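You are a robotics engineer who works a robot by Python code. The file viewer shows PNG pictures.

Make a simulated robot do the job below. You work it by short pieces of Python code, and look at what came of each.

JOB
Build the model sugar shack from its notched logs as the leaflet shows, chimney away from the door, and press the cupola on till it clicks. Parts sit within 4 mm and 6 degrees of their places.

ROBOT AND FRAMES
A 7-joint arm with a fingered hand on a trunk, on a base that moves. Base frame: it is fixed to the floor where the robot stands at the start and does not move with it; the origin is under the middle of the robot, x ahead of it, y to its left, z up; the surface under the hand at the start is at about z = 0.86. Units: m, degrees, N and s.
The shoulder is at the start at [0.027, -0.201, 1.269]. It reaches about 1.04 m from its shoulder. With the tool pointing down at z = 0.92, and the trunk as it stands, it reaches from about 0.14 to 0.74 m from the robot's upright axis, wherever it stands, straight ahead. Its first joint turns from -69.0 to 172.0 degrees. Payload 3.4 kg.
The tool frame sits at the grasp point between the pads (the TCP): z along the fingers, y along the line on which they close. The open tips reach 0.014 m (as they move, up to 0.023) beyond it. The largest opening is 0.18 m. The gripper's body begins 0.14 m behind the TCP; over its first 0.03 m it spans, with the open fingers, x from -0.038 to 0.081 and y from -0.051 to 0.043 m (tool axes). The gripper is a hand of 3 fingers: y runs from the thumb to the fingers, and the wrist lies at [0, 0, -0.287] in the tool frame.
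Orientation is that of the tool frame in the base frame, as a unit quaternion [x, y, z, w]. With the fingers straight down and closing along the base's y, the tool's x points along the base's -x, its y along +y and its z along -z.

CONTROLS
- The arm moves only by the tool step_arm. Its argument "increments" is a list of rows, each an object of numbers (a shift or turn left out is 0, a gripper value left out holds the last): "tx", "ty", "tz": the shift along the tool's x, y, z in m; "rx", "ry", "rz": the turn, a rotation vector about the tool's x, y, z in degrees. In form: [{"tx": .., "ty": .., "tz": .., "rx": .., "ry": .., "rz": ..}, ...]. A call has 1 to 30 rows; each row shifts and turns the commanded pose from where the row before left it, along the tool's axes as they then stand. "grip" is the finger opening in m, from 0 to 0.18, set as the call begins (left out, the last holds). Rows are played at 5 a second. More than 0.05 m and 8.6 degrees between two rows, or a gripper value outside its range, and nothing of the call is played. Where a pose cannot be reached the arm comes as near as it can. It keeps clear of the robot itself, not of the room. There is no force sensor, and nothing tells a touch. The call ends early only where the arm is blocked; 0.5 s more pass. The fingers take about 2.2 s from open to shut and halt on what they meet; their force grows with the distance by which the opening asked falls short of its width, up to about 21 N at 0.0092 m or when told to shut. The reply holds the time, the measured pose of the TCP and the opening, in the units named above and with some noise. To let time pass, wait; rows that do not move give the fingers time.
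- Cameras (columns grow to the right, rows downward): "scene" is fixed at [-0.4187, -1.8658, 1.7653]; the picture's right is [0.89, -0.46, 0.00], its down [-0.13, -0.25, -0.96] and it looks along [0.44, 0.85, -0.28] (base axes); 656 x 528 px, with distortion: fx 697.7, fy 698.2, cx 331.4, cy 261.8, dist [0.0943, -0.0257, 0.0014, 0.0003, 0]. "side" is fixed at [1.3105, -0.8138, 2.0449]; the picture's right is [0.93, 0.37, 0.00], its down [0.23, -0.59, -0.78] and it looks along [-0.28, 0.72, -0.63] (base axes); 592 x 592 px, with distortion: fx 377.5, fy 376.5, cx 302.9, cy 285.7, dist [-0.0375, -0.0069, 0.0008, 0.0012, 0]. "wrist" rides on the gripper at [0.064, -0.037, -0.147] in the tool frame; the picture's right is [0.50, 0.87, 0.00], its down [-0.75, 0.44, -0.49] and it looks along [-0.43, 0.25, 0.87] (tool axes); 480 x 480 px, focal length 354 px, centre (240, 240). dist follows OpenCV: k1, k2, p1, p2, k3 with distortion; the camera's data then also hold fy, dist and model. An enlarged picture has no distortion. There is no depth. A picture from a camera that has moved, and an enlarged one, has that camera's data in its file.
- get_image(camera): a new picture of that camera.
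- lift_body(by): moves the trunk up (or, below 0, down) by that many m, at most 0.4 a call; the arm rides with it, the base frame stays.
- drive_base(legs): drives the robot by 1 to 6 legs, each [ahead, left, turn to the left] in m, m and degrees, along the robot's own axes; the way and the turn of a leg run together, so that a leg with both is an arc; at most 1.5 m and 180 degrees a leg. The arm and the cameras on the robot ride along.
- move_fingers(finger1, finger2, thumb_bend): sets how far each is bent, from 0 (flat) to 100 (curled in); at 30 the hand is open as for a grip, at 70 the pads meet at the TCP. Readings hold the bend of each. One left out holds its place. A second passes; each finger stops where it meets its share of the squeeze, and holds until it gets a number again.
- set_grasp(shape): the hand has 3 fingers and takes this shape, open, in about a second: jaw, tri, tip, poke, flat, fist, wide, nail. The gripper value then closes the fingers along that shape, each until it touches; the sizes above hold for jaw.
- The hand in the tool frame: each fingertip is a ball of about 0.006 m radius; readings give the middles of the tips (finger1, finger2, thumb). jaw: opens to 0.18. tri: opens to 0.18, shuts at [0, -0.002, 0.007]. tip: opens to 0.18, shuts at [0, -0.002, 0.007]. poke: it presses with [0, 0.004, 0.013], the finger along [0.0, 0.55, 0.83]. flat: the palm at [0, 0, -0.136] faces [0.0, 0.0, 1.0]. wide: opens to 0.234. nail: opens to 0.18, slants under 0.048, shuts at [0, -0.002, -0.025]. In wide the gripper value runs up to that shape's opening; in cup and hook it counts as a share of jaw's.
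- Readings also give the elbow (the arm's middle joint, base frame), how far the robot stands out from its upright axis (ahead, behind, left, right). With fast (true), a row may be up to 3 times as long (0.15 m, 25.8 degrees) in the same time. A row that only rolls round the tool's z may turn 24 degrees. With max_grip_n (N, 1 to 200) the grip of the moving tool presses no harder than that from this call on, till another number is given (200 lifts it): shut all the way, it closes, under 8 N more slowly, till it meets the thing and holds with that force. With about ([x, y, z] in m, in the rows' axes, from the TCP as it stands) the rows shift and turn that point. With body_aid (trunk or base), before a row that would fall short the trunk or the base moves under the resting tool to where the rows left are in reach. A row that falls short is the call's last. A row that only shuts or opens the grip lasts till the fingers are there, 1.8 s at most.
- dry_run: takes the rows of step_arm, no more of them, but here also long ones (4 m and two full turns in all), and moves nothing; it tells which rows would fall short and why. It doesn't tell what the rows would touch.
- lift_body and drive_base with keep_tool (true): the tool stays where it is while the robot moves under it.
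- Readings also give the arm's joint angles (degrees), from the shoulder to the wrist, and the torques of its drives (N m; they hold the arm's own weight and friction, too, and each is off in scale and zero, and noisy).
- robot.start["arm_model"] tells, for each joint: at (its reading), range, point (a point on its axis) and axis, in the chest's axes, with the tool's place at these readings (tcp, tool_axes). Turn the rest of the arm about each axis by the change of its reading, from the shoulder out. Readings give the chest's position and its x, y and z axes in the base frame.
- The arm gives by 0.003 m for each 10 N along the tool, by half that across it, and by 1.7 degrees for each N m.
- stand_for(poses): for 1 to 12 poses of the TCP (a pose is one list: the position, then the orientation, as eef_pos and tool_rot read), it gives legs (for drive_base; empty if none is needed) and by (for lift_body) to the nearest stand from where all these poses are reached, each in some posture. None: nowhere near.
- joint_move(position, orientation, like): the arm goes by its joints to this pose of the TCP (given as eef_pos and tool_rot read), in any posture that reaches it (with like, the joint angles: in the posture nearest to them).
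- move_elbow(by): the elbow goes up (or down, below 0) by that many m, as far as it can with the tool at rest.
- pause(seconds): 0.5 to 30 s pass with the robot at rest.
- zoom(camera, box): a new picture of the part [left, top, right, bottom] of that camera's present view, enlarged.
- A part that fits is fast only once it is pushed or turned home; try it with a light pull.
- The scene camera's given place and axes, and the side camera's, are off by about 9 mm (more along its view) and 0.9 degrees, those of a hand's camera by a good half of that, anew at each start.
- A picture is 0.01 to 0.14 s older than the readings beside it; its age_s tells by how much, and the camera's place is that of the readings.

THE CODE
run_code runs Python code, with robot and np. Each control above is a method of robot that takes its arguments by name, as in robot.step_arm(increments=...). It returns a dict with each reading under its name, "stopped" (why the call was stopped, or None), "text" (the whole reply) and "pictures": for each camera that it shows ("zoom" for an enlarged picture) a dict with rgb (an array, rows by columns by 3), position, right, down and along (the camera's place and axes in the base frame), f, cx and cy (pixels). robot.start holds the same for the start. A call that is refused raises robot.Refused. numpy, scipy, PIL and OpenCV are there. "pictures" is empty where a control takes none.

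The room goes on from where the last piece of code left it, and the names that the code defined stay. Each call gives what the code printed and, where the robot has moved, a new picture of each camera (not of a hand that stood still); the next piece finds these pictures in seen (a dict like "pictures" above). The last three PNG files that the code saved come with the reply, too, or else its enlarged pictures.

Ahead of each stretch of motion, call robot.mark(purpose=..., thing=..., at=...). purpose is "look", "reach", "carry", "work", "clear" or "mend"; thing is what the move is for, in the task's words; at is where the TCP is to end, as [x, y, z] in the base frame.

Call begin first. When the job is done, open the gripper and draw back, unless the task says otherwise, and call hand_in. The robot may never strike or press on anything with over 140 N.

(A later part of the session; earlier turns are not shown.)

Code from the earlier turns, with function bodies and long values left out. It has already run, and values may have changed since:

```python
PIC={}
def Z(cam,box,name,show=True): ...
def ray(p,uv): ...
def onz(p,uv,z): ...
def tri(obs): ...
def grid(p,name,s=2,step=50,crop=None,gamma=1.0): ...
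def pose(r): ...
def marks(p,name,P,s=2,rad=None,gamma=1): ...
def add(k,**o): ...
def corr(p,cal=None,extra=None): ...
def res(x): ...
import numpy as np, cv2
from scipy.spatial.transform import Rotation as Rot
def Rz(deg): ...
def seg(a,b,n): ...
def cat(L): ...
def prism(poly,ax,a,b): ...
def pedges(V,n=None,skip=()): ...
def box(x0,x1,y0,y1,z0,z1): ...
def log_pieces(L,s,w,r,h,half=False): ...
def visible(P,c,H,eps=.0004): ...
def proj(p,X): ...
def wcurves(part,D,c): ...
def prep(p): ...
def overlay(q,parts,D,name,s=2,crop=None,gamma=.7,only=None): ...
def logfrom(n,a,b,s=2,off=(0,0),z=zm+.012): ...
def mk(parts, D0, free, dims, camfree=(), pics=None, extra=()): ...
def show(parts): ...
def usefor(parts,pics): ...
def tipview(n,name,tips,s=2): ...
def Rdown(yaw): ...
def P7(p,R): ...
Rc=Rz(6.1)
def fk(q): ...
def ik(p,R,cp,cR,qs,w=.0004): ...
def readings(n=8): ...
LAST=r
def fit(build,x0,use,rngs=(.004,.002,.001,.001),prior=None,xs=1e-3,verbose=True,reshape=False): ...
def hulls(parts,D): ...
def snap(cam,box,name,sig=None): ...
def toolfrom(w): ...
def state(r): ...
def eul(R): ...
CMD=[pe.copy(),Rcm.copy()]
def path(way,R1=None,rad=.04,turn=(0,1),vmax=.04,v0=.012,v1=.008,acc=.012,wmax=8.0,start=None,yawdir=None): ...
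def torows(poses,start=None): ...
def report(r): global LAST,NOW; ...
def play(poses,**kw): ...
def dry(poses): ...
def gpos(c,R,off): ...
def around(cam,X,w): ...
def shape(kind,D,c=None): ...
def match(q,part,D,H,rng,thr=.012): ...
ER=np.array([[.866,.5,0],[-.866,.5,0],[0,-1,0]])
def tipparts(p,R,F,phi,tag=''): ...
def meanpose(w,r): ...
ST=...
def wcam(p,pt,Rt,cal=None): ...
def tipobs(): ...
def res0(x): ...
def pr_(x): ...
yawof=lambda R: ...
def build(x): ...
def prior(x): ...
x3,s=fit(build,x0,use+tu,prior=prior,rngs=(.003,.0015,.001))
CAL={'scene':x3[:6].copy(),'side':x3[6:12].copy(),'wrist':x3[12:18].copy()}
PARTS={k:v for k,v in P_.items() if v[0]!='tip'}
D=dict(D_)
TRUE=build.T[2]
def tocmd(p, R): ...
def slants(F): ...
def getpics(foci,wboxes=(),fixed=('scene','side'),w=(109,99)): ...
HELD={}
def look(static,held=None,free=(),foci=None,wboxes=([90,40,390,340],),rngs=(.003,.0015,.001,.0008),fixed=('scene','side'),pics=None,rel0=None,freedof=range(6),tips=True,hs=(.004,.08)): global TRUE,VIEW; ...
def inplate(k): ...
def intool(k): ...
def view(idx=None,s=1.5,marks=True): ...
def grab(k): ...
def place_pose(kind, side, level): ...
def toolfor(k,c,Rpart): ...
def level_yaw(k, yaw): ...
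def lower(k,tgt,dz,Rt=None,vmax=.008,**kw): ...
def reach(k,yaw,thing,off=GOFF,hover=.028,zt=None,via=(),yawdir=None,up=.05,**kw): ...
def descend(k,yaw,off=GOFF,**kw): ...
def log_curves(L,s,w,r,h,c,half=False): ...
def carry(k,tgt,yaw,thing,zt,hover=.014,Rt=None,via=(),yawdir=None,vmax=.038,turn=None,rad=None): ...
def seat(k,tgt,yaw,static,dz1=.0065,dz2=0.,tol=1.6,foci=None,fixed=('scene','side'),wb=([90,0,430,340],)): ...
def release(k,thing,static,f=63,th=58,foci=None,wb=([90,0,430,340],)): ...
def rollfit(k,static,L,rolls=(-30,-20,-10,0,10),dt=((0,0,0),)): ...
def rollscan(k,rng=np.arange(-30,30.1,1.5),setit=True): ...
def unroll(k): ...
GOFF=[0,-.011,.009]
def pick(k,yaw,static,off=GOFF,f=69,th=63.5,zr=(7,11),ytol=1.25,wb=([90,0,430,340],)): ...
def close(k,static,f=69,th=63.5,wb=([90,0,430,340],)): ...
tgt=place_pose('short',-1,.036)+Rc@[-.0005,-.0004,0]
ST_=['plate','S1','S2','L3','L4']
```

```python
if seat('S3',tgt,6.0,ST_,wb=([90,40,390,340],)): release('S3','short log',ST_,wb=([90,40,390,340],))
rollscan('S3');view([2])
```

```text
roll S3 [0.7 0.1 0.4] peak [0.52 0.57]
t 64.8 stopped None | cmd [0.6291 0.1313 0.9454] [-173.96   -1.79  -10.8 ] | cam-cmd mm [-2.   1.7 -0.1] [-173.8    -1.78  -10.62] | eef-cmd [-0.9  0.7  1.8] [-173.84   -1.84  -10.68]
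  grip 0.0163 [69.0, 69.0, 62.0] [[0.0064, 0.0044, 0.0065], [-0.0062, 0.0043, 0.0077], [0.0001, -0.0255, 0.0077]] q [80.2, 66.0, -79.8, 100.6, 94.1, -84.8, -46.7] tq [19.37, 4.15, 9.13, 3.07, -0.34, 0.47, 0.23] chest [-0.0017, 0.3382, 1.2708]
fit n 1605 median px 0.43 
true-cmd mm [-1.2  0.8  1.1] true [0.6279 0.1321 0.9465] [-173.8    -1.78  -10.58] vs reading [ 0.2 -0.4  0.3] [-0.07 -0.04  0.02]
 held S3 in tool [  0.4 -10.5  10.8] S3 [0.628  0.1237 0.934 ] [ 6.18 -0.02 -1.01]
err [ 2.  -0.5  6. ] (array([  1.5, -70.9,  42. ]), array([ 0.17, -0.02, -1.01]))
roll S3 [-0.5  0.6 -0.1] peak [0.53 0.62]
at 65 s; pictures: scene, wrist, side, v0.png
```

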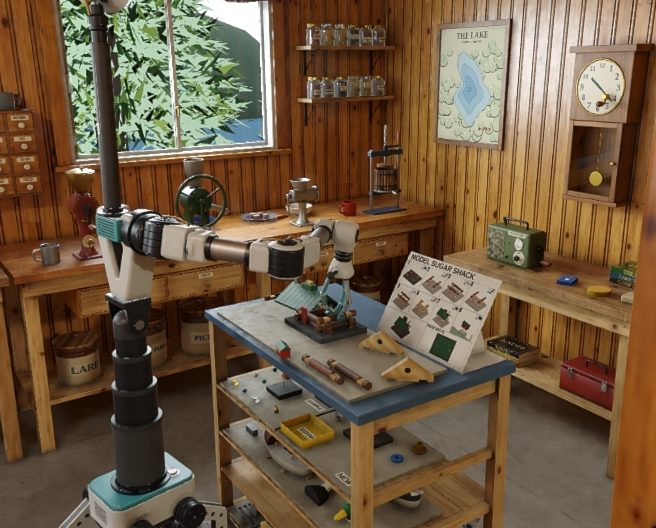

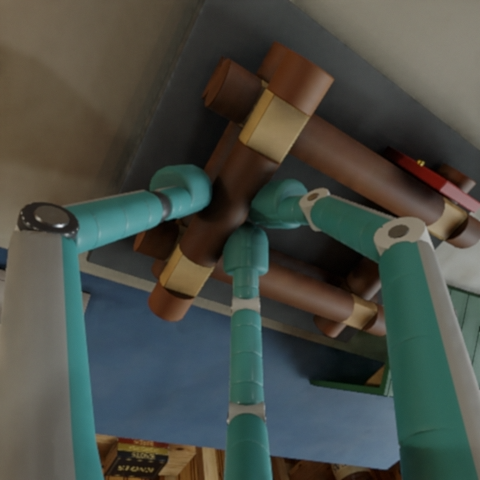

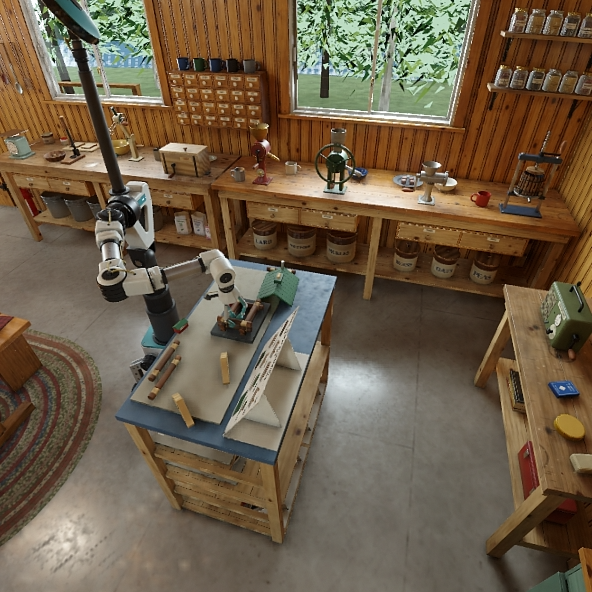

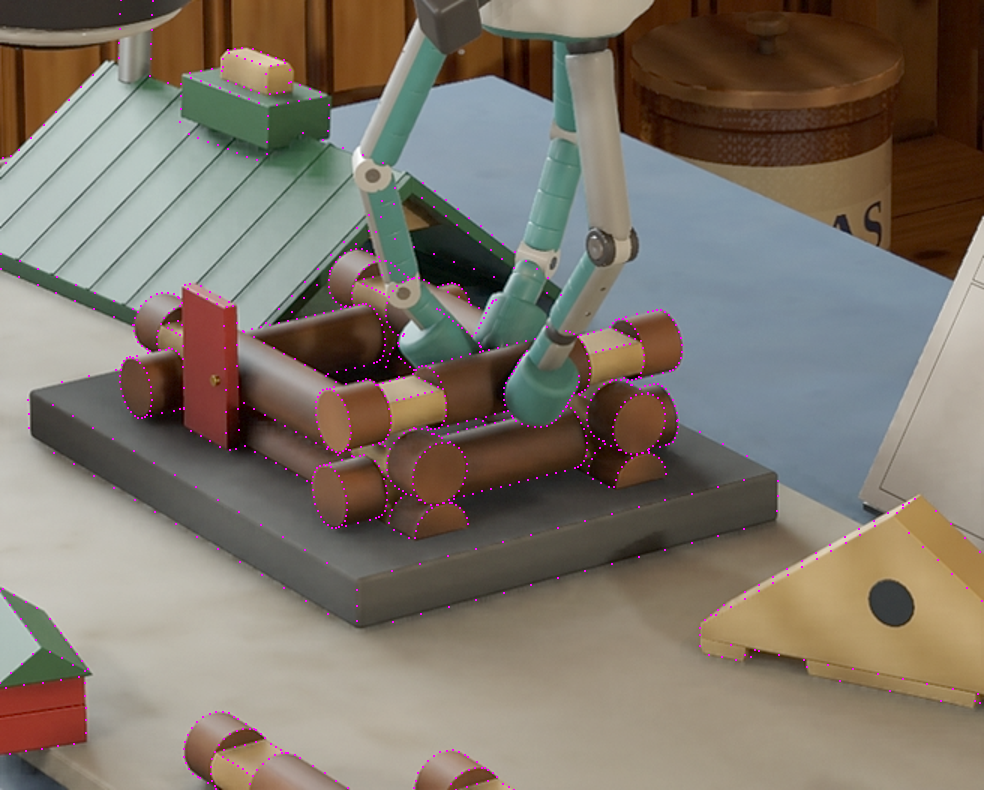

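```python
def finish(k,tgt,yaw,static,thing,dz2=0.,tol=1.6,wb=([90,40,390,340],),rel=True,**kw):
    dy=(yawof(PARTS[k][1])-yaw+90)%180-90
    lower(k,tgt,dz2,Rz(-dy)@PARTS[k][1])
    look(static,held=k,foci=[tgt],wboxes=wb);e=Rc.T@(PARTS[k][2]-tgt)*1000;print('err',e.round(1),inplate(k))
    if np.abs(e[:2]).max()<tol and e[2]<2.5 and rel: release(k,thing,static,wb=wb,**kw)
finish('S3',tgt+Rc@[.0003,0,0],6.0,ST_,'short log')
rollscan('S3');view([2])
```

```text
t 66.0 stopped None | cmd [0.6274 0.1316 0.9394] [-174.14   -1.79  -10.8 ] | cam-cmd mm [-3.   1.5 -0.1] [-173.75   -1.85  -10.68] | eef-cmd [-1.3  1.   2.7] [-173.84   -1.84  -10.79]
  grip 0.0163 [69.0, 70.0, 62.0] [[0.0064, 0.0044, 0.0065], [-0.0062, 0.0043, 0.0077], [0.0001, -0.0255, 0.0077]] q [82.1, 66.3, -82.7, 100.9, 94.8, -83.5, -46.6] tq [19.75, 3.44, 9.16, 2.39, -0.2, 0.45, 0.19] chest [-0.0021, 0.3383, 1.2693]
fit n 1609 median px 0.48 
true-cmd mm [-1.4  0.9  1.2] true [0.626  0.1325 0.9406] [-173.8    -1.81  -10.69] vs reading [ 0.8 -0.4 -0.1] [-0.04 -0.04 -0.01]
 held S3 in tool [  0.4 -10.6  10.6] S3 [0.6261 0.124  0.9283] [ 6.1   0.02 -0.33]
err [-0.1  0.1  0.2] (array([ -0.3, -70.3,  36.2]), array([ 0.09,  0.02, -0.33]))
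t 67.0 stopped None | cmd [0.6274 0.1316 0.9394] [-174.14   -1.79  -10.8 ] | cam-cmd mm [-3.2  1.6 -0.6] [-173.74   -1.85  -10.73] | eef-cmd [-0.3  0.9  1.6] [-173.72   -1.83  -10.79]
  grip 0.0358 [63.0, 63.0, 57.0] [[0.0189, 0.0107, 0.007], [-0.0194, 0.0115, 0.0072], [0.0001, -0.0357, 0.0068]] q [82.1, 66.3, -82.8, 100.9, 94.8, -83.4, -46.6] tq [20.08, 2.99, 9.71, 2.1, -0.47, 0.42, 0.12] chest [-0.002, 0.3383, 1.2693]
fit n 1720 median px 0.54 
true-cmd mm [-1.6  1.4  0.5] true [0.6258 0.1329 0.94  ] [-173.75   -1.82  -10.71] vs reading [0.2 0.1 0. ] [-0.04 -0.02 -0.02]
 S3 [0.6262 0.1235 0.928 ] [ 5.98 -0.02 -1.2 ]
placed (array([ -0.3, -70.8,  36. ]), array([-0.03, -0.02, -1.2 ]))
roll S3 [-0.3  1.1  0.1] peak [0.47 0.44]
at 67 s; pictures: scene, wrist, side, v0.png
```

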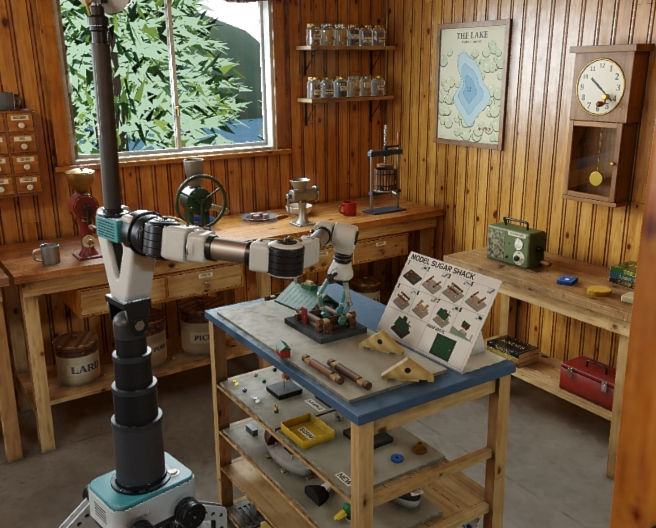

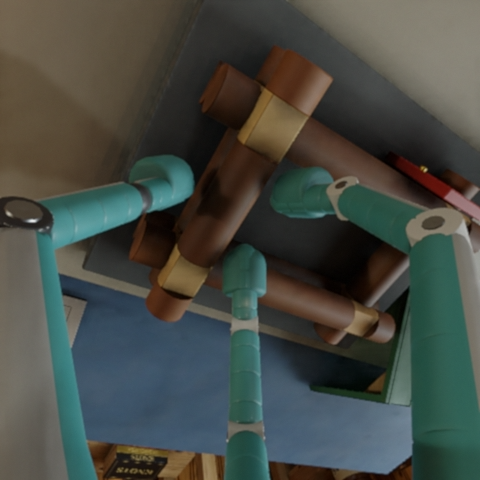

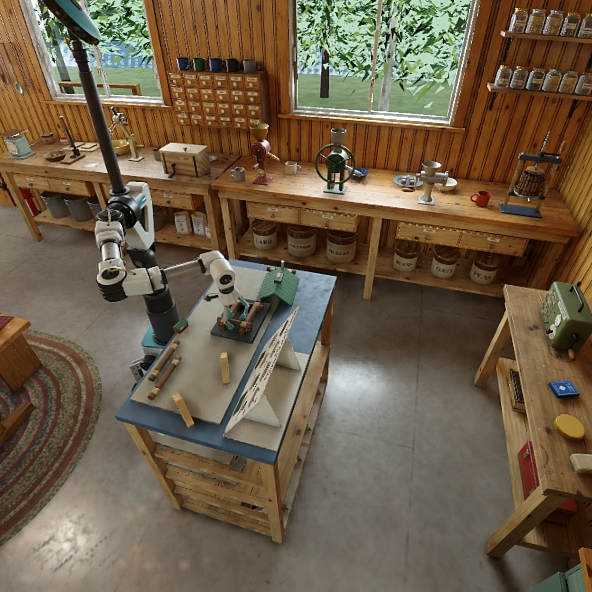

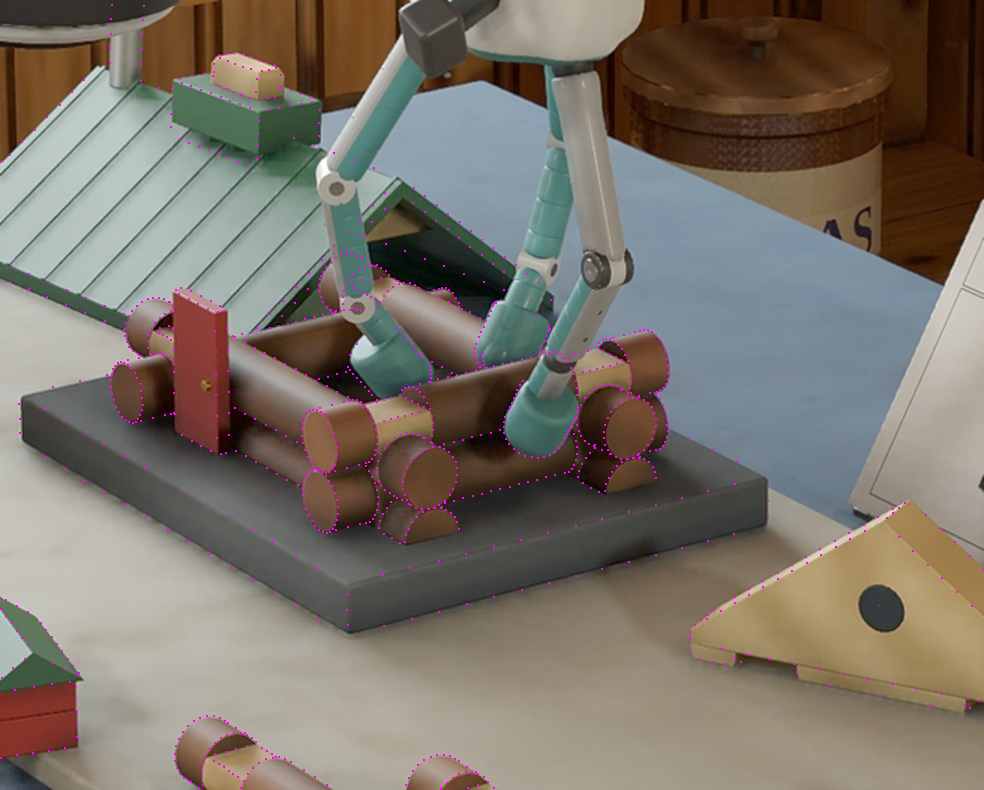

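```python
Cc={n:corr(PIC[n]) for n in('c2','s2')};p2,R2=ST[2][0]+x3[30:33],ST[2][1]
for nm,a,b in(('thumb mid',(789,402),(458,597)),('thumb dist',(747,598),(526,710)),('thumb base',(688,70),(492,302)),('f2 mid',(820,243),(860,411)),('f2 dist',(812,470),(847,573))):
    X,e=tri([(Cc['c2'],np.array(a)/2),(Cc['s2'],np.array(b)/2)]);t=R2.T@(X-p2);print(nm,t,np.hypot(*t[:2]).round(4),np.round(e,4))
# refit the roof and S4 on all views that show them
PIC['c3']=snap('scene',around('scene',PARTS['roof'][2],109),'c3');PIC['s3']=snap('side',around('side',PARTS['roof'][2]+[-.03,.05,0],80),'s3')
for n in('w1c','w1a'): PIC[n+'x']={**wcam(PIC[n],ST[1][0]+x3[24:27],ST[1][1]),'cam':'none'}
CAL['none']=np.zeros(6)
D['rl']=.207
b,x0,pr=mk(PARTS,D,{'roof':range(6)},['rl','rw','rd','rt','bl','bw','bh','kl','kw','kh','mx','mr','mh'],pics=['c3','s3','w1cx','c1'])
x,s=fit(b,x0,[(n,'roof') for n in('c3','s3','w1cx','c1')],prior=pr,rngs=(.0015,.001,.0008),reshape=True)
Pn,Dn,Cn=b(x);show({'roof':Pn['roof'],'old':PARTS['roof']});print({k:round(float(Dn[k]),4) for k in['rl','rw','rd','rt','bl','bw','bh','kl','kw','kh','mx','mr','mh']})
overlay(Cn['s3'],Pn,Dn,'o1');overlay(Cn['c3'],Pn,Dn,'o2',crop=(100,100,560,400),s=3)
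```

```text
thumb mid [-0.0002 -0.0721 -0.0774] 0.0721 [0.0004 0.0004]
thumb dist [-0.0001 -0.0512 -0.0269] 0.0512 [0.0005 0.0005]
thumb base [-0.0003 -0.0332 -0.1401] 0.0332 [0.0008 0.0008]
f2 mid [-0.0625  0.0275 -0.0756] 0.0683 [0.0001 0.0001]
f2 dist [-0.0553  0.022  -0.0259] 0.0595 [0.0006 0.0006]
fit n 761 median px 0.36 {'c3:roof': 154, 's3:roof': 221, 'w1cx:roof': 202, 'c1:roof': 184}
roof [0.6834 0.4517 0.9371] [102.3    0.03   4.06]
old [0.6837 0.4512 0.9367] [102.31   0.19   4.12]
{'rl': 0.2067, 'rw': 0.1725, 'rd': 0.0634, 'rt': 0.0072, 'bl': 0.06, 'bw': 0.0329, 'bh': 0.0126, 'kl': 0.0302, 'kw': 0.0124, 'kh': 0.0125, 'mx': 0.0842, 'mr': 0.0069, 'mh': 0.0422}
at 67 s; pictures: o1.png, o2.png
```

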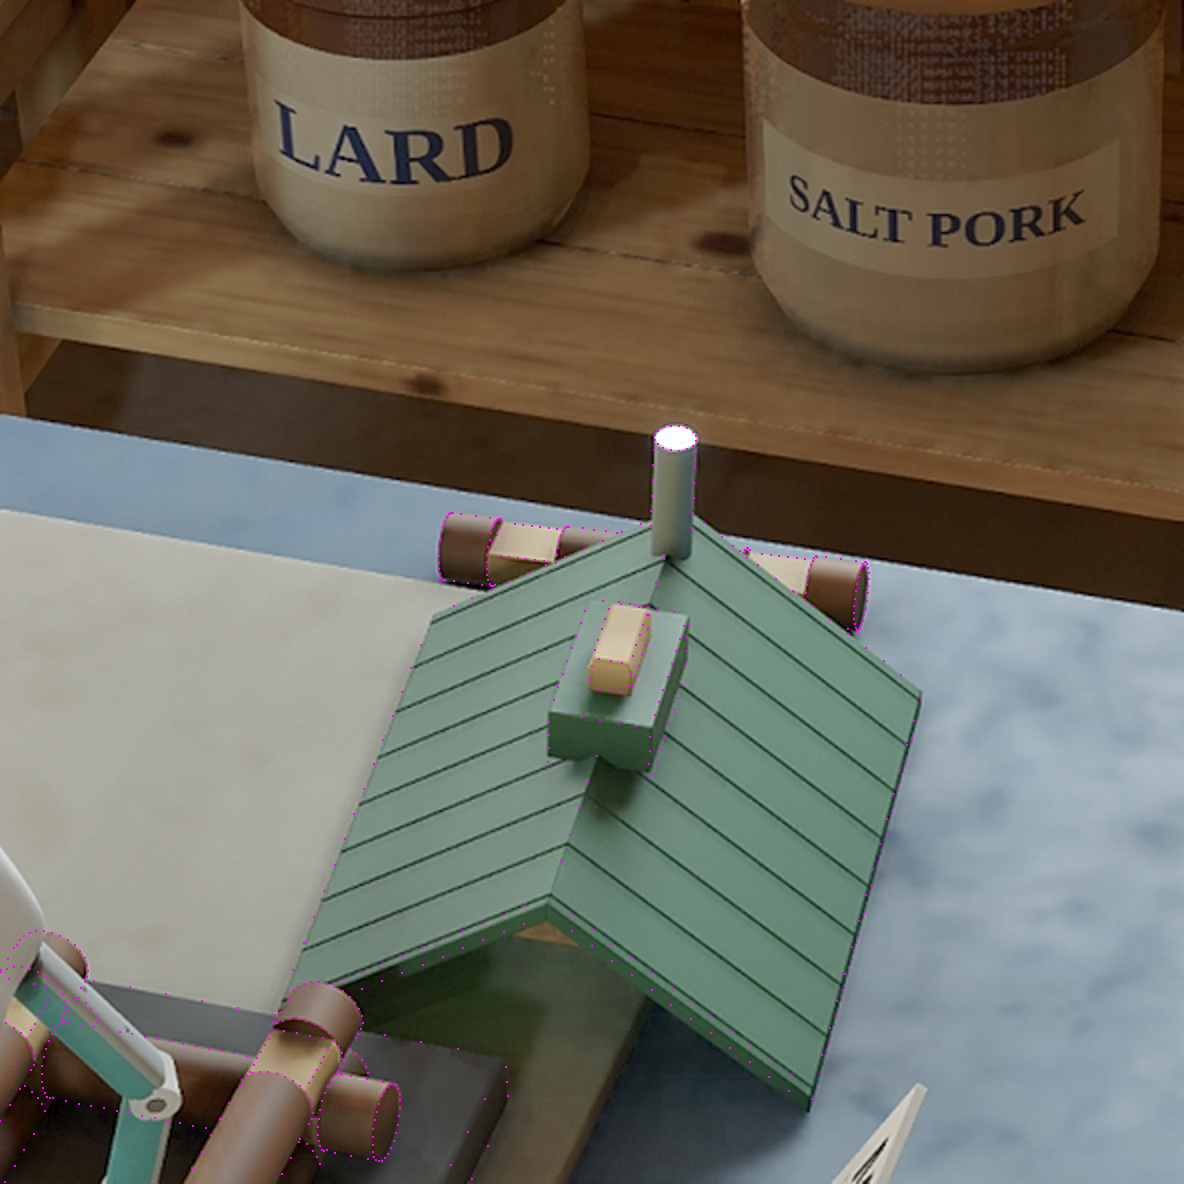

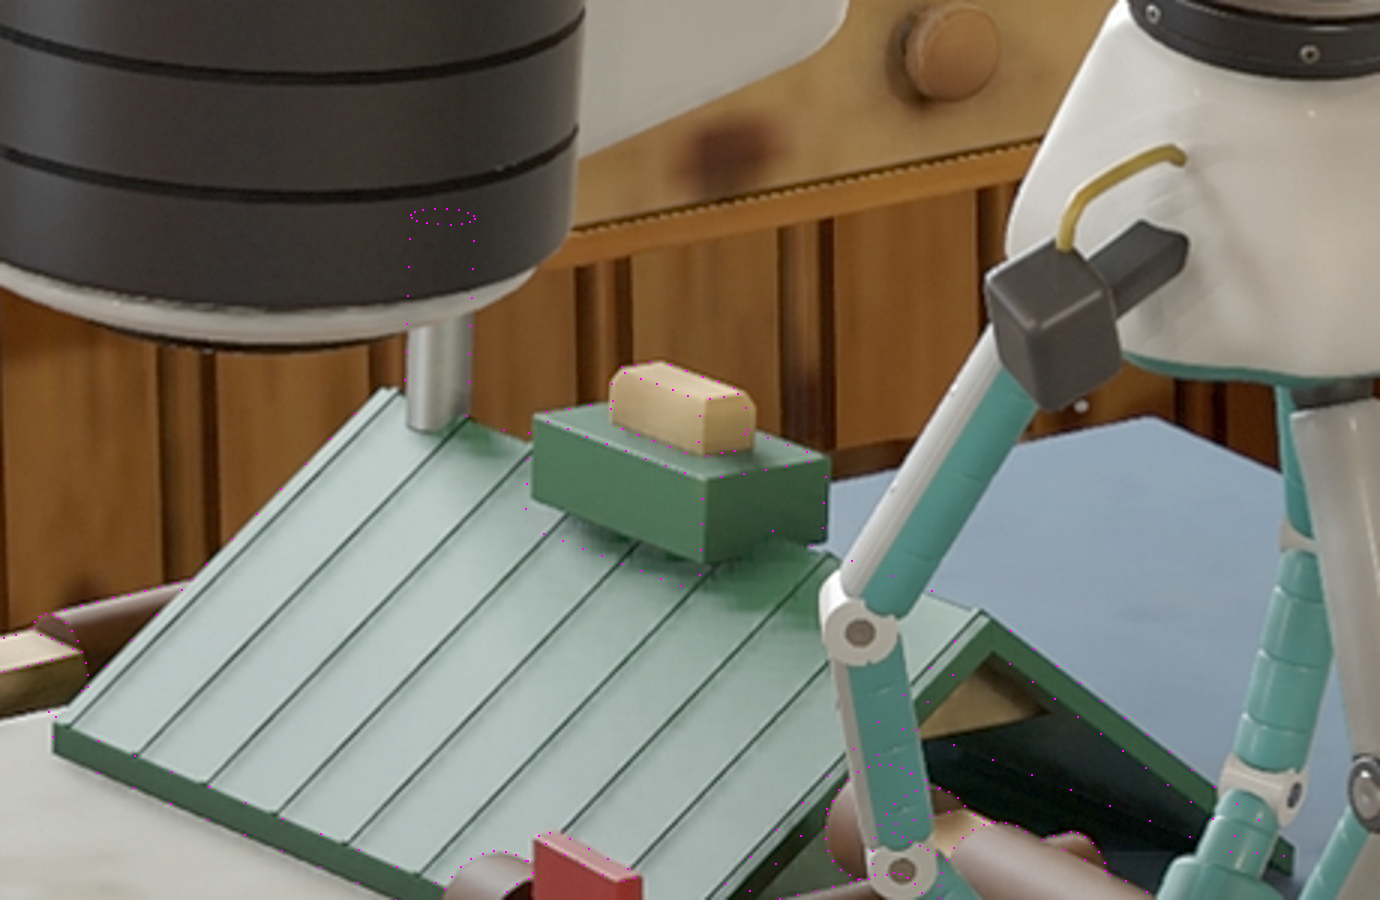

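```python
PARTS['roof']=Pn['roof'];D=dict(Dn)
JT={'f':np.array([[.006,.040,-.0150,.058,-.069],[.022,.0505,-.021,.0635,-.072],[.036,.0589,-.026,.068,-.0756],[.06,.075,-.031,.078,-.083]]),
    't':np.array([[.02,.0405,-.0245,.066,-.074],[.036,.0512,-.027,.072,-.0774],[.06,.067,-.0295,.081,-.085]])}
def handspheres(p,R,rs):
    # rs: tip radii of finger1, finger2, thumb -> (centres, radii, is cup)
    out=[];ph=slants([ER[i]*rs[i] for i in range(3)])
    for i in range(3):
        T=JT['t' if i==2 else 'f'];j=[np.interp(rs[i],T[:,0],T[:,c]) for c in range(1,5)];e=ER[i];z=np.array([0,0,1.])
        ch=[e*rs[i]+z*.007,e*j[0]+z*j[1],e*j[2]+z*j[3],e*.033-z*.14]
        for a,b,r0,r1 in zip(ch,ch[1:],(.0062,.0075,.009),(.007,.009,.009)):
            for t in np.linspace(0,1,14): out.append(np.r_[a+(b-a)*t,r0+(r1-r0)*t,0,i])
        f=np.radians(ph[i]);ax=-np.sin(f)*e+np.cos(f)*z;o=np.cos(f)*e+np.sin(f)*z;b=np.cross(o,ax)
        for an in np.arange(8)*np.pi/4:
            for s in(-.0034,-.012): out.append(np.r_[ch[0]+o*.0056+.0027*(np.cos(an)*o+np.sin(an)*b)+ax*s,.009,1,i])
    A=np.array(out);return A[:,:3]@R.T+p,A[:,3],A[:,4]>0,A[:,5].astype(int)
def sdist(X,H): return np.min([(X@E[:,:3].T+E[:,3]).max(1) for E in H],axis=0)
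mv=Rz(6.0).T@PARTS['S4'][2];vm=mv[1]-.0283
MAT=[np.array([[0,0,1,-.8722],list(Rz(6)@[0,1,0])+[-vm]])];TAB=[np.array([[0,0,1,-.8598]])]
def clear(p,R,rs,names):
    X,r,cup,fi=handspheres(p,R,rs);o={}
    for n in names:
        H=MAT if n=='mat' else TAB if n=='table' else hulls({n:PARTS[n]},D);d=(sdist(X,H)-r)*1000;o[n]=(round(d[~cup].min(),1),round(d[cup].min(),1))
    return {k:tuple(map(float,v)) for k,v in o.items()}
cR=np.array(LAST['chest axes']).T;cp=np.array(LAST['chest position']);qn=np.array(LAST['joint angles'])
ax4=PARTS['S4'][1][:,0];n4=PARTS['S4'][1][:,1]
for yaw in(190.2,10.2):
  for tilt in(0,6,10,14):
    for lean in(0,8):
      for sh in(0,.01):
        R=Rot.from_rotvec(-n4*np.radians(lean)).as_matrix()@Rot.from_rotvec(-ax4*np.radians(tilt)).as_matrix()@Rdown(yaw)
        zo=.009 if tilt<8 else .0105
        p=gpos(PARTS['S4'][2],R,[-sh if yaw>90 else sh,-.010,zo])
        q,e,a=ik(p,R,cp,cR,np.array([85,0,-90,55,85,-85,-30 if yaw>90 else 150.]))
        print(yaw,tilt,lean,sh,clear(p,R,[.02,.02,.0315],['roof','mat','table']),q.round(0),round(e,4))
```

```text
190.2 0 0 0 {'roof': (-5.5, 17.1), 'mat': (-0.7, -7.7), 'table': (7.6, 1.2)} [ 83.  -3. -92.  51.  84. -84. -30.] 0.0
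190.2 0 0 0.01 {'roof': (-3.3, 11.7), 'mat': (-1.4, -7.7), 'table': (7.6, 1.2)} [ 83.  -1. -92.  56.  84. -84. -27.] 0.0
190.2 0 8 0 {'roof': (-4.2, 16.5), 'mat': (-0.7, -7.7), 'table': (5.2, -2.2)} [ 82.   3. -94.  67.  76. -80. -19.] 0.0
190.2 0 8 0.01 {'roof': (-3.1, 12.4), 'mat': (-1.5, -9.1), 'table': (3.8, -3.6)} [ 82.   4. -94.  70.  75. -80. -17.] 0.0
190.2 6 0 0 {'roof': (-0.6, 14.6), 'mat': (0.0, -4.5), 'table': (5.5, -1.3)} [ 83. -10. -94.  41.  83. -87. -33.] 0.0
190.2 6 0 0.01 {'roof': (1.4, 9.2), 'mat': (0.0, -4.5), 'table': (5.5, -1.3)} [ 83.  -8. -93.  47.  82. -88. -29.] 0.0
190.2 6 8 0 {'roof': (0.3, 13.8), 'mat': (-0.0, -4.6), 'table': (3.1, -4.7)} [ 82.  -2. -95.  60.  74. -85. -20.] 0.0
190.2 6 8 0.01 {'roof': (2.0, 9.9), 'mat': (-0.9, -6.0), 'table': (1.7, -6.1)} [ 82.  -1. -95.  63.  74. -85. -18.] 0.0
190.2 10 0 0 {'roof': (3.1, 11.6), 'mat': (1.6, -0.9), 'table': (5.6, -1.5)} [ 83. -19. -98.  27.  85. -88. -38.] 0.0
190.2 10 0 0.01 {'roof': (4.8, 8.2), 'mat': (0.9, -0.9), 'table': (5.6, -1.5)} [ 83. -13. -95.  38.  82. -90. -32.] 0.0
190.2 10 8 0 {'roof': (4.5, 10.8), 'mat': (1.5, -1.1), 'table': (3.2, -4.9)} [ 82.  -6. -95.  54.  74. -87. -21.] 0.0
190.2 10 8 0.01 {'roof': (6.0, 8.3), 'mat': (0.8, -2.5), 'table': (1.8, -6.3)} [ 82.  -5. -95.  58.  73. -88. -19.] 0.0
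190.2 14 0 0 {'roof': (7.6, 10.6), 'mat': (2.1, 1.1), 'table': (4.1, -3.1)} [  83.  -23. -106.   20.   90.  -88.  -40.] 0.0034
190.2 14 0 0.01 {'roof': (8.8, 8.8), 'mat': (1.8, 1.1), 'table': (4.1, -3.1)} [  83.  -23. -105.   21.   89.  -89.  -39.] 0.0007
190.2 14 8 0 {'roof': (8.7, 9.6), 'mat': (2.1, 0.8), 'table': (1.8, -6.5)} [ 82. -11. -97.  47.  73. -90. -23.] 0.0
190.2 14 8 0.01 {'roof': (9.5, 8.9), 'mat': (1.3, -0.6), 'table': (0.4, -7.9)} [ 82.  -9. -97.  52.  73. -90. -21.] 0.0
10.2 0 0 0 {'roof': (-0.3, 10.8), 'mat': (-0.7, -7.8), 'table': (7.6, 1.2)} [ 77.  -0. -79.  55.  72. -90. 149.] 0.0
10.2 0 0 0.01 {'roof': (-1.2, 11.2), 'mat': (-1.2, -8.5), 'table': (7.6, 1.2)} [ 75.   1. -78.  59.  70. -92. 152.] 0.0
10.2 0 8 0 {'roof': (0.0, 11.2), 'mat': (-2.0, -9.4), 'table': (5.2, -2.2)} [ 70.   4. -74.  69.  58. -92. 156.] 0.0
10.2 0 8 0.01 {'roof': (-1.6, 11.2), 'mat': (-3.4, -10.8), 'table': (3.8, -3.6)} [ 69.   4. -73.  71.  56. -93. 157.] 0.0
10.2 6 0 0 {'roof': (5.2, 11.6), 'mat': (0.1, -7.8), 'table': (5.3, 1.5)} [ 82.  -5. -90.  48.  79. -89. 149.] 0.0
10.2 6 0 0.01 {'roof': (5.1, 11.9), 'mat': (-0.6, -8.0), 'table': (5.3, 1.5)} [ 80.  -4. -88.  53.  77. -91. 152.] 0.0
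10.2 6 8 0 {'roof': (5.5, 11.6), 'mat': (-1.1, -7.8), 'table': (5.3, 0.3)} [ 72.  -1. -76.  63.  56. -95. 156.] 0.0
10.2 6 8 0.01 {'roof': (4.7, 12.0), 'mat': (-1.8, -8.5), 'table': (3.9, -1.1)} [ 70.  -0. -75.  66.  55. -97. 157.] 0.0
10.2 10 0 0 {'roof': (9.6, 12.5), 'mat': (1.8, -5.5), 'table': (5.3, 0.9)} [ 83. -11. -95.  40.  82. -90. 147.] 0.0
10.2 10 0 0.01 {'roof': (10.0, 12.8), 'mat': (1.1, -5.5), 'table': (5.3, 0.9)} [ 83.  -8. -94.  47.  81. -91. 151.] 0.0
10.2 10 8 0 {'roof': (9.8, 12.5), 'mat': (0.8, -7.4), 'table': (5.3, 0.9)} [ 75.  -3. -82.  59.  61. -95. 157.] 0.0
10.2 10 8 0.01 {'roof': (10.2, 12.9), 'mat': (0.0, -8.1), 'table': (3.9, -0.5)} [ 74.  -2. -81.  62.  59. -96. 158.] 0.0
10.2 14 0 0 {'roof': (12.2, 13.3), 'mat': (2.3, -3.9), 'table': (3.8, -1.3)} [  83.  -19. -101.   25.   86.  -90.  141.] 0.0001
10.2 14 0 0.01 {'roof': (12.6, 13.7), 'mat': (1.6, -3.9), 'table': (3.8, -1.3)} [ 84. -14. -99.  38.  84. -92. 148.] 0.0
10.2 14 8 0 {'roof': (12.4, 13.4), 'mat': (1.4, -6.3), 'table': (3.8, -1.2)} [ 78.  -7. -89.  53.  65. -94. 157.] 0.0
10.2 14 8 0.01 {'roof': (12.8, 13.7), 'mat': (0.7, -7.7), 'table': (2.4, -2.6)} [ 77.  -6. -88.  57.  64. -96. 159.] 0.0
at 67 s; pictures: none, as the robot has not moved
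```

```python
def tiprs(): return np.hypot(*np.array(LAST['fingertips'])[:,:2].T)
def partpts(k):
    kind=PARTS[k][0];P,_=shape(kind,D,np.array([.3,.4,1.]));P2,_=shape(kind,D,np.array([-.3,1.,-.4]));return np.r_[P,P2]
def pathclear(ps,names,held=None,rs=None):
    rs=tiprs() if rs is None else rs;H={n:hulls({n:PARTS[n]},D) for n in names};o={n:[9,9,9] for n in names};prev=CMD
    if held: PL=partpts(held)@HELD[held][0].T+HELD[held][1]
    for p1,R1 in ps:
        for t in(.5,1):
            p=prev[0]+(p1-prev[0])*t+(TRUE[0]-CMD[0]);X,r,cup,fi=handspheres(p,R1,rs)
            for n in names:
                d=sdist(X,H[n])-r;o[n]=[min(o[n][0],d[~cup].min()),min(o[n][1],d[cup].min()),min(o[n][2],sdist(PL@R1.T+p,H[n]).min()) if held else 9]
        prev=(p1,R1)
    print('clearance mm (links, cups, held):',{n:[round(float(a)*1000,1) for a in v if a<9] for n,v in o.items()})
R4=Rot.from_rotvec(-n4*np.radians(4)).as_matrix()@Rot.from_rotvec(-ax4*np.radians(13)).as_matrix()@Rdown(190.2)
OFF4=[-.002,-.010,.010];pg=gpos(PARTS['S4'][2],R4,OFF4);print(pg,clear(pg,R4,[.022,.022,.031],['roof','mat','table']))
pc_,Rc_=tocmd(pg+[0,0.002,.034],R4)
ps=path([np.r_[CMD[0][:2],1.005],[.585,.50,1.01],np.r_[pc_[:2]+[-.004,.004],.985],pc_],Rc_,rad=[.035,.08,.04],turn=[.035,.03],v0=.008,v1=.007)
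pathclear(ps,['roof','S3','L3','L4','plate','S4']);dry(ps)
ps2=path([tocmd(pg,R4)[0]],Rc_,start=ps[-1]);print(robot.dry_run(increments=torows(ps+ps2))['text'])
```

```text
[0.6248 0.6055 0.8789] {'roof': (7.0, 10.1), 'mat': (2.2, -0.2), 'table': (2.3, -5.2)}
clearance mm (links, cups, held): {'roof': [12.7, 6.3], 'S3': [6.7, 4.8], 'L3': [19.7, 9.8], 'L4': [17.0, 7.4], 'plate': [35.1, 29.0], 'S4': [19.4, 15.5]}
18 rows; dry: every row is in reach
fingertips at the last pose, as now bent (base frame): [[0.605, 0.611, 0.903], [0.642, 0.618, 0.906], [0.631, 0.569, 0.915]]
every row is in reach
fingertips at the last pose, as now bent (base frame): [[0.605, 0.609, 0.869], [0.642, 0.616, 0.872], [0.631, 0.567, 0.881]]
at 67 s; pictures: scene, wrist, side
```

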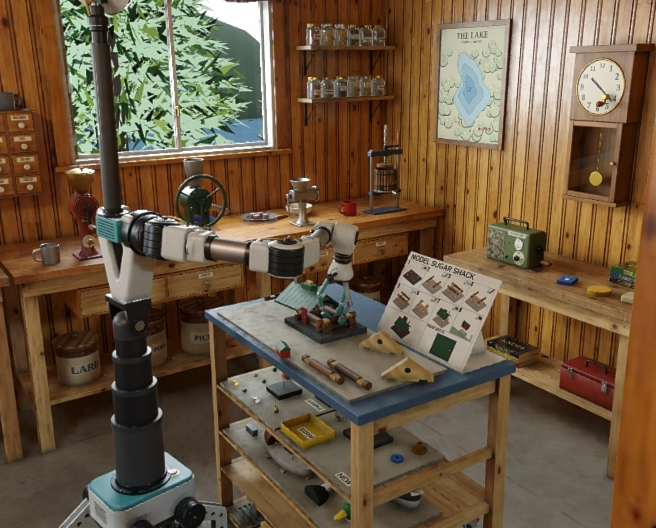

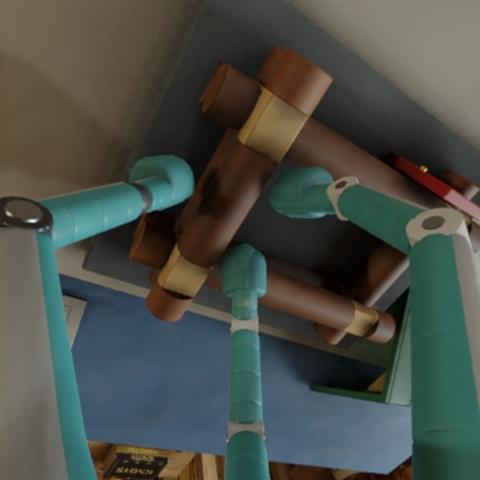

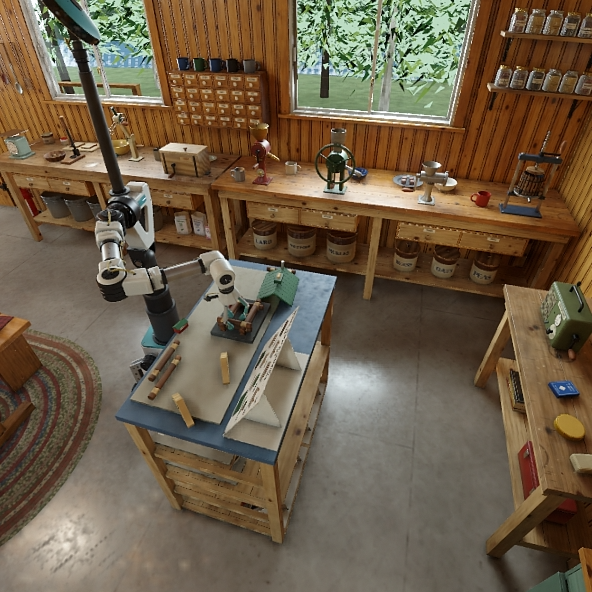

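```python
R4=Rot.from_rotvec(-n4*np.radians(3)).as_matrix()@Rot.from_rotvec(-ax4*np.radians(12.5)).as_matrix()@Rdown(190.2)
pg=gpos(PARTS['S4'][2],R4,OFF4);print(pg,clear(pg,R4,[.022,.022,.031],['roof','mat','table']))
pc_,Rc_=tocmd(pg+[0,0.004,.034],R4)
ps=path([np.r_[CMD[0][:2],1.005],[.565,.565,1.01],np.r_[pc_[:2]+[-.008,.008],.97],pc_],Rc_,rad=[.035,.06,.035],turn=[.035,.03],v0=.008,v1=.007)
pathclear(ps,['roof','S3','L3','L4','plate','S4']);t=dry(ps)
ps2=path([tocmd(pg,R4)[0]],Rc_,start=ps[-1]);t2=robot.dry_run(increments=torows(ps+ps2))['text'];print(t2)
assert 'every row' in t2
robot.mark(purpose='reach',thing='short log',at=list(map(float,pg)))
r=play(ps)
look(['roof'],free=['S4'],foci=[PARTS['S4'][2]],wboxes=([60,40,400,380],));print(intool('S4'));rollscan('S4');view([1,3],s=2)
```

```text
[0.6249 0.6055 0.8791] {'roof': (6.2, 10.4), 'mat': (2.1, -0.4), 'table': (2.9, -4.5)}
clearance mm (links, cups, held): {'roof': [14.1, 8.1], 'S3': [6.8, 5.0], 'L3': [19.8, 9.9], 'L4': [17.2, 7.6], 'plate': [35.3, 29.3], 'S4': [21.3, 17.3]}
18 rows; dry: every row is in reach
fingertips at the last pose, as now bent (base frame): [[0.605, 0.613, 0.904], [0.642, 0.62, 0.906], [0.631, 0.571, 0.915]]
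every row is in reach
fingertips at the last pose, as now bent (base frame): [[0.605, 0.609, 0.87], [0.642, 0.616, 0.872], [0.631, 0.567, 0.881]]
t 72.0 stopped None | cmd [0.6265 0.6081 0.9125] [-170.14    3.19   12.38] | cam-cmd mm [-2.  -1.1 -2.4] [-169.92    3.11   12.12] | eef-cmd [-1.5 -1.5 -3.2] [-169.98    3.11   12.03]
  grip 0.0358 [63.0, 63.0, 57.0] [[0.0186, 0.0126, 0.0082], [-0.0194, 0.0115, 0.0072], [0.0001, -0.0357, 0.0068]] q [85.1, -11.1, -94.6, 45.3, 79.5, -92.5, -27.2] tq [29.47, -0.45, 5.97, 2.39, -0.73, 0.09, 0.15] chest [-0.0012, 0.3443, 1.269]
fit n 793 median px 0.4 
true-cmd mm [-1.8 -1.6 -2.3] true [0.6247 0.6065 0.9103] [-169.94    3.09   12.04] vs reading [-0.  -0.3  0.5] [0.03 0.03 0.01]
 S4 [0.6291 0.5931 0.8723] [ 9.76 -0.2   0.7 ]
[ 0.  -5.7 40.1]
roll S4 [-0.2 -1.4 -0.3] peak [0.16 0.33]
at 72 s; pictures: scene, wrist, side, v0.png, v1.png
```

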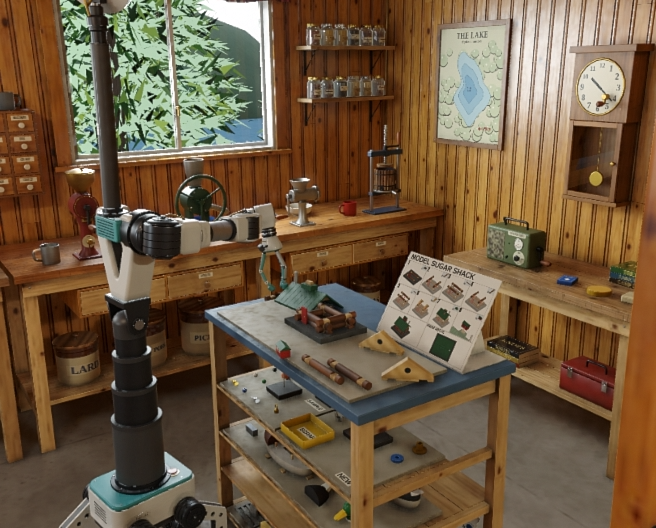

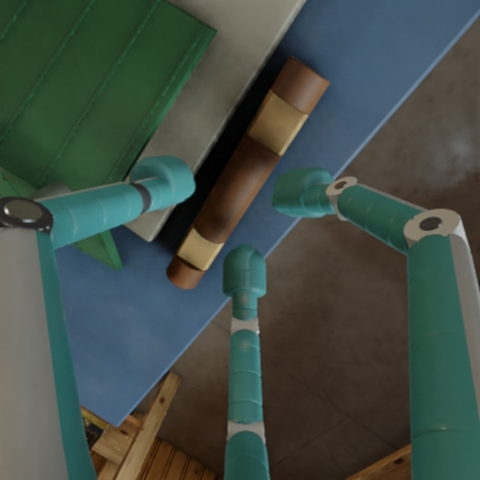

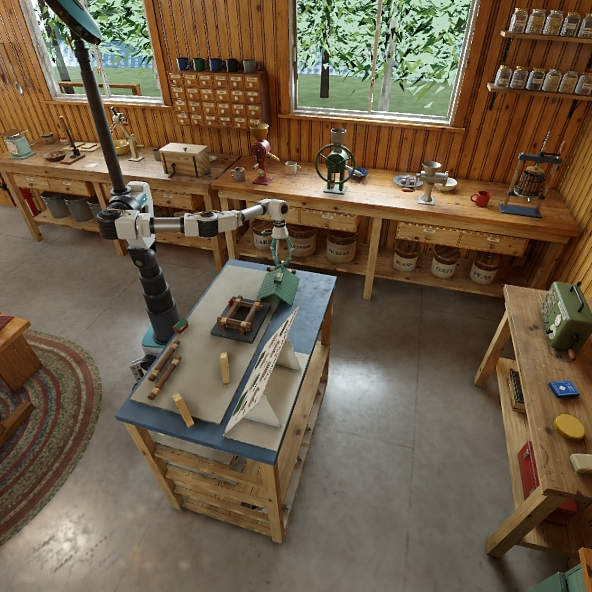

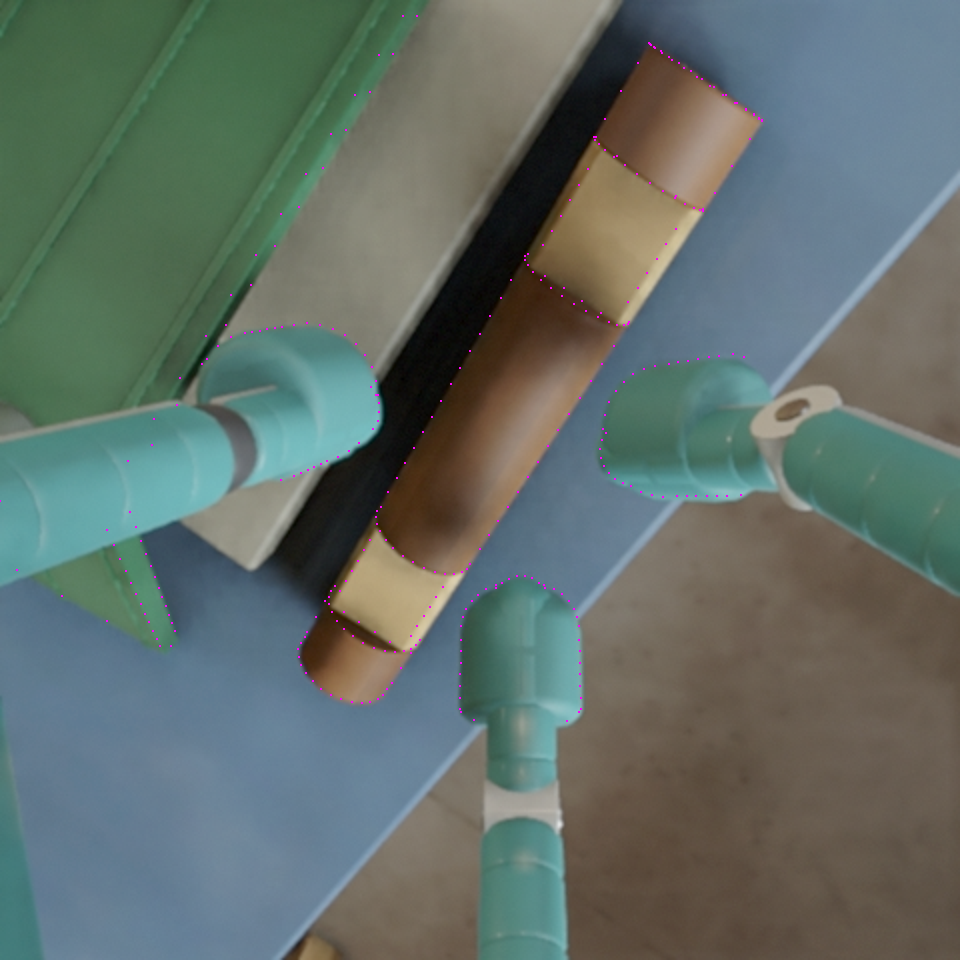

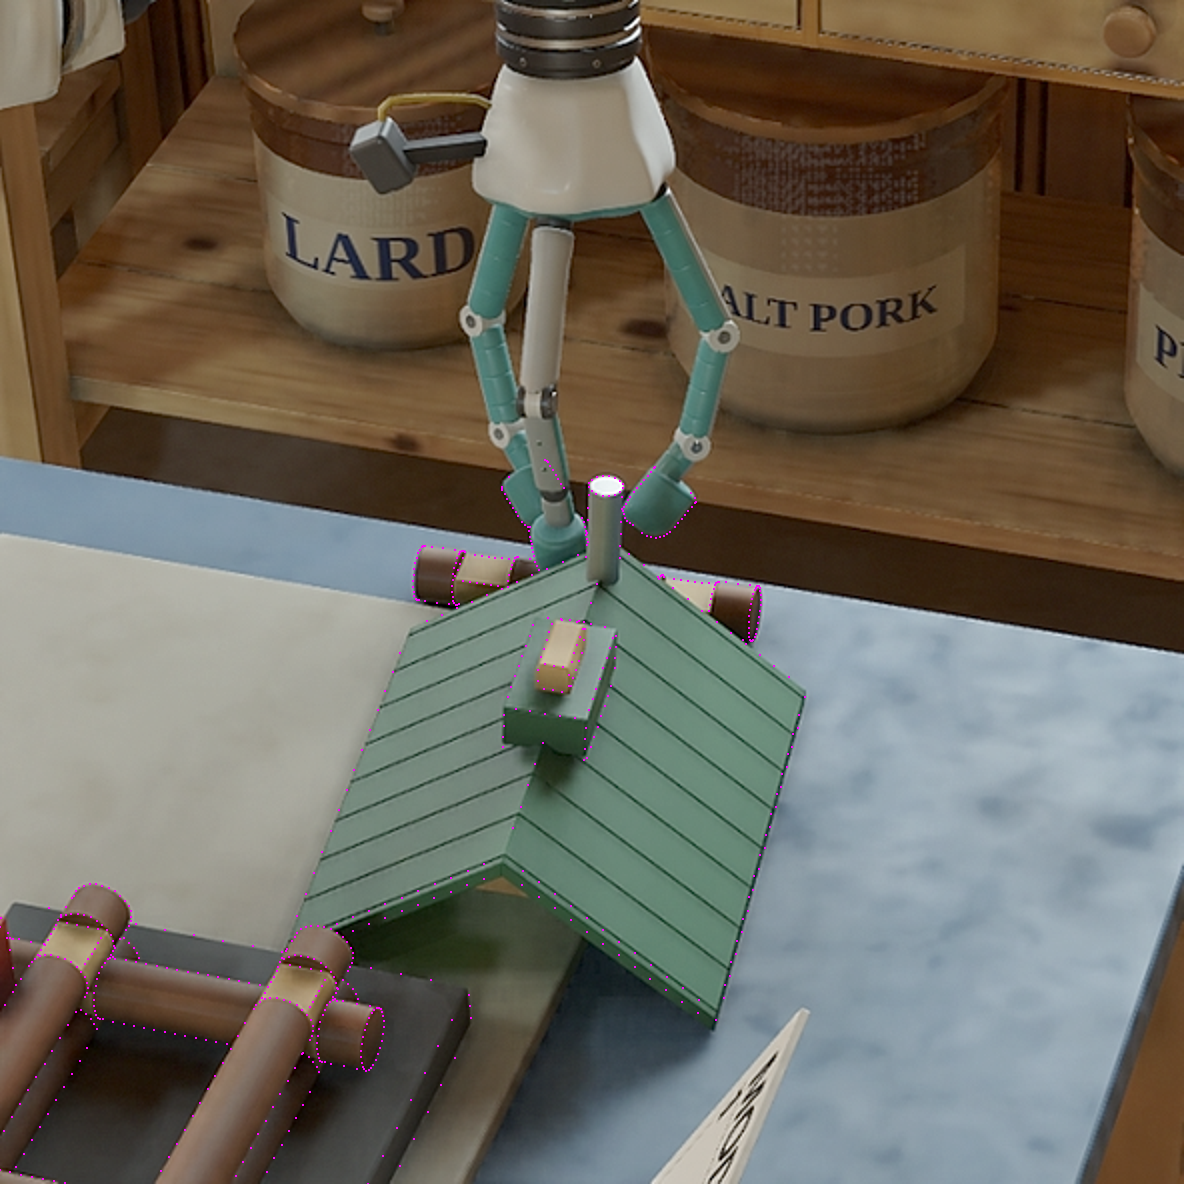

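```python
q=VIEW[1]['1']
for uv in((620,2),(502,185),(402,345),(266,562)):
    X=onz(q,np.array(uv)/2,.8705);print(X,(Rz(6).T@X)[1]-vm,(X-PARTS['S4'][2])@PARTS['S4'][1][:,:2])
r=robot.move_fingers(thumb_bend=59.8);report(r)
PARTS['S4']=('short',Rz(9.8),np.r_[PARTS['S4'][2][:2],.872])
R4=Rz(-.4)@R4
pg=gpos(PARTS['S4'][2],R4,OFF4);print(pg,clear(pg,R4,tiprs(),['roof','mat','table','S4']))
```

```text
[0.5559 0.56   0.8705] 0.0019824200496967315 [-0.0778 -0.0203]
[0.5927 0.5635 0.8705] 0.001692328466467552 [-0.0409 -0.023 ]
[0.6309 0.5678 0.8705] 0.0019419634747407932 [-0.0025 -0.0253]
[0.6956 0.575  0.8705] 0.0022898853818606457 [ 0.0625 -0.0292]
t 72.9 stopped None | cmd [0.6265 0.6081 0.9125] [-170.14    3.19   12.38] | cam-cmd mm [-2.  -1.4 -2.6] [-169.91    3.09   12.12] | eef-cmd [-1.5 -1.8 -3.4] [-169.98    3.11   12.03]
  grip 0.0313 [63.0, 63.0, 59.0] [[0.0186, 0.0126, 0.0082], [-0.0194, 0.0115, 0.0072], [-0.0001, -0.0311, 0.0058]] q [85.1, -11.0, -94.6, 45.3, 79.4, -92.5, -27.2] tq [30.0, -0.72, 5.66, 1.59, -0.72, 0.21, 0.18] chest [-0.0012, 0.3443, 1.269]
[0.6247 0.6045 0.8795] {'roof': (6.2, 9.7), 'mat': (1.0, 0.0), 'table': (3.2, -4.2), 'S4': (3.1, 1.1)}
at 73 s; pictures: scene, wrist, side
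```

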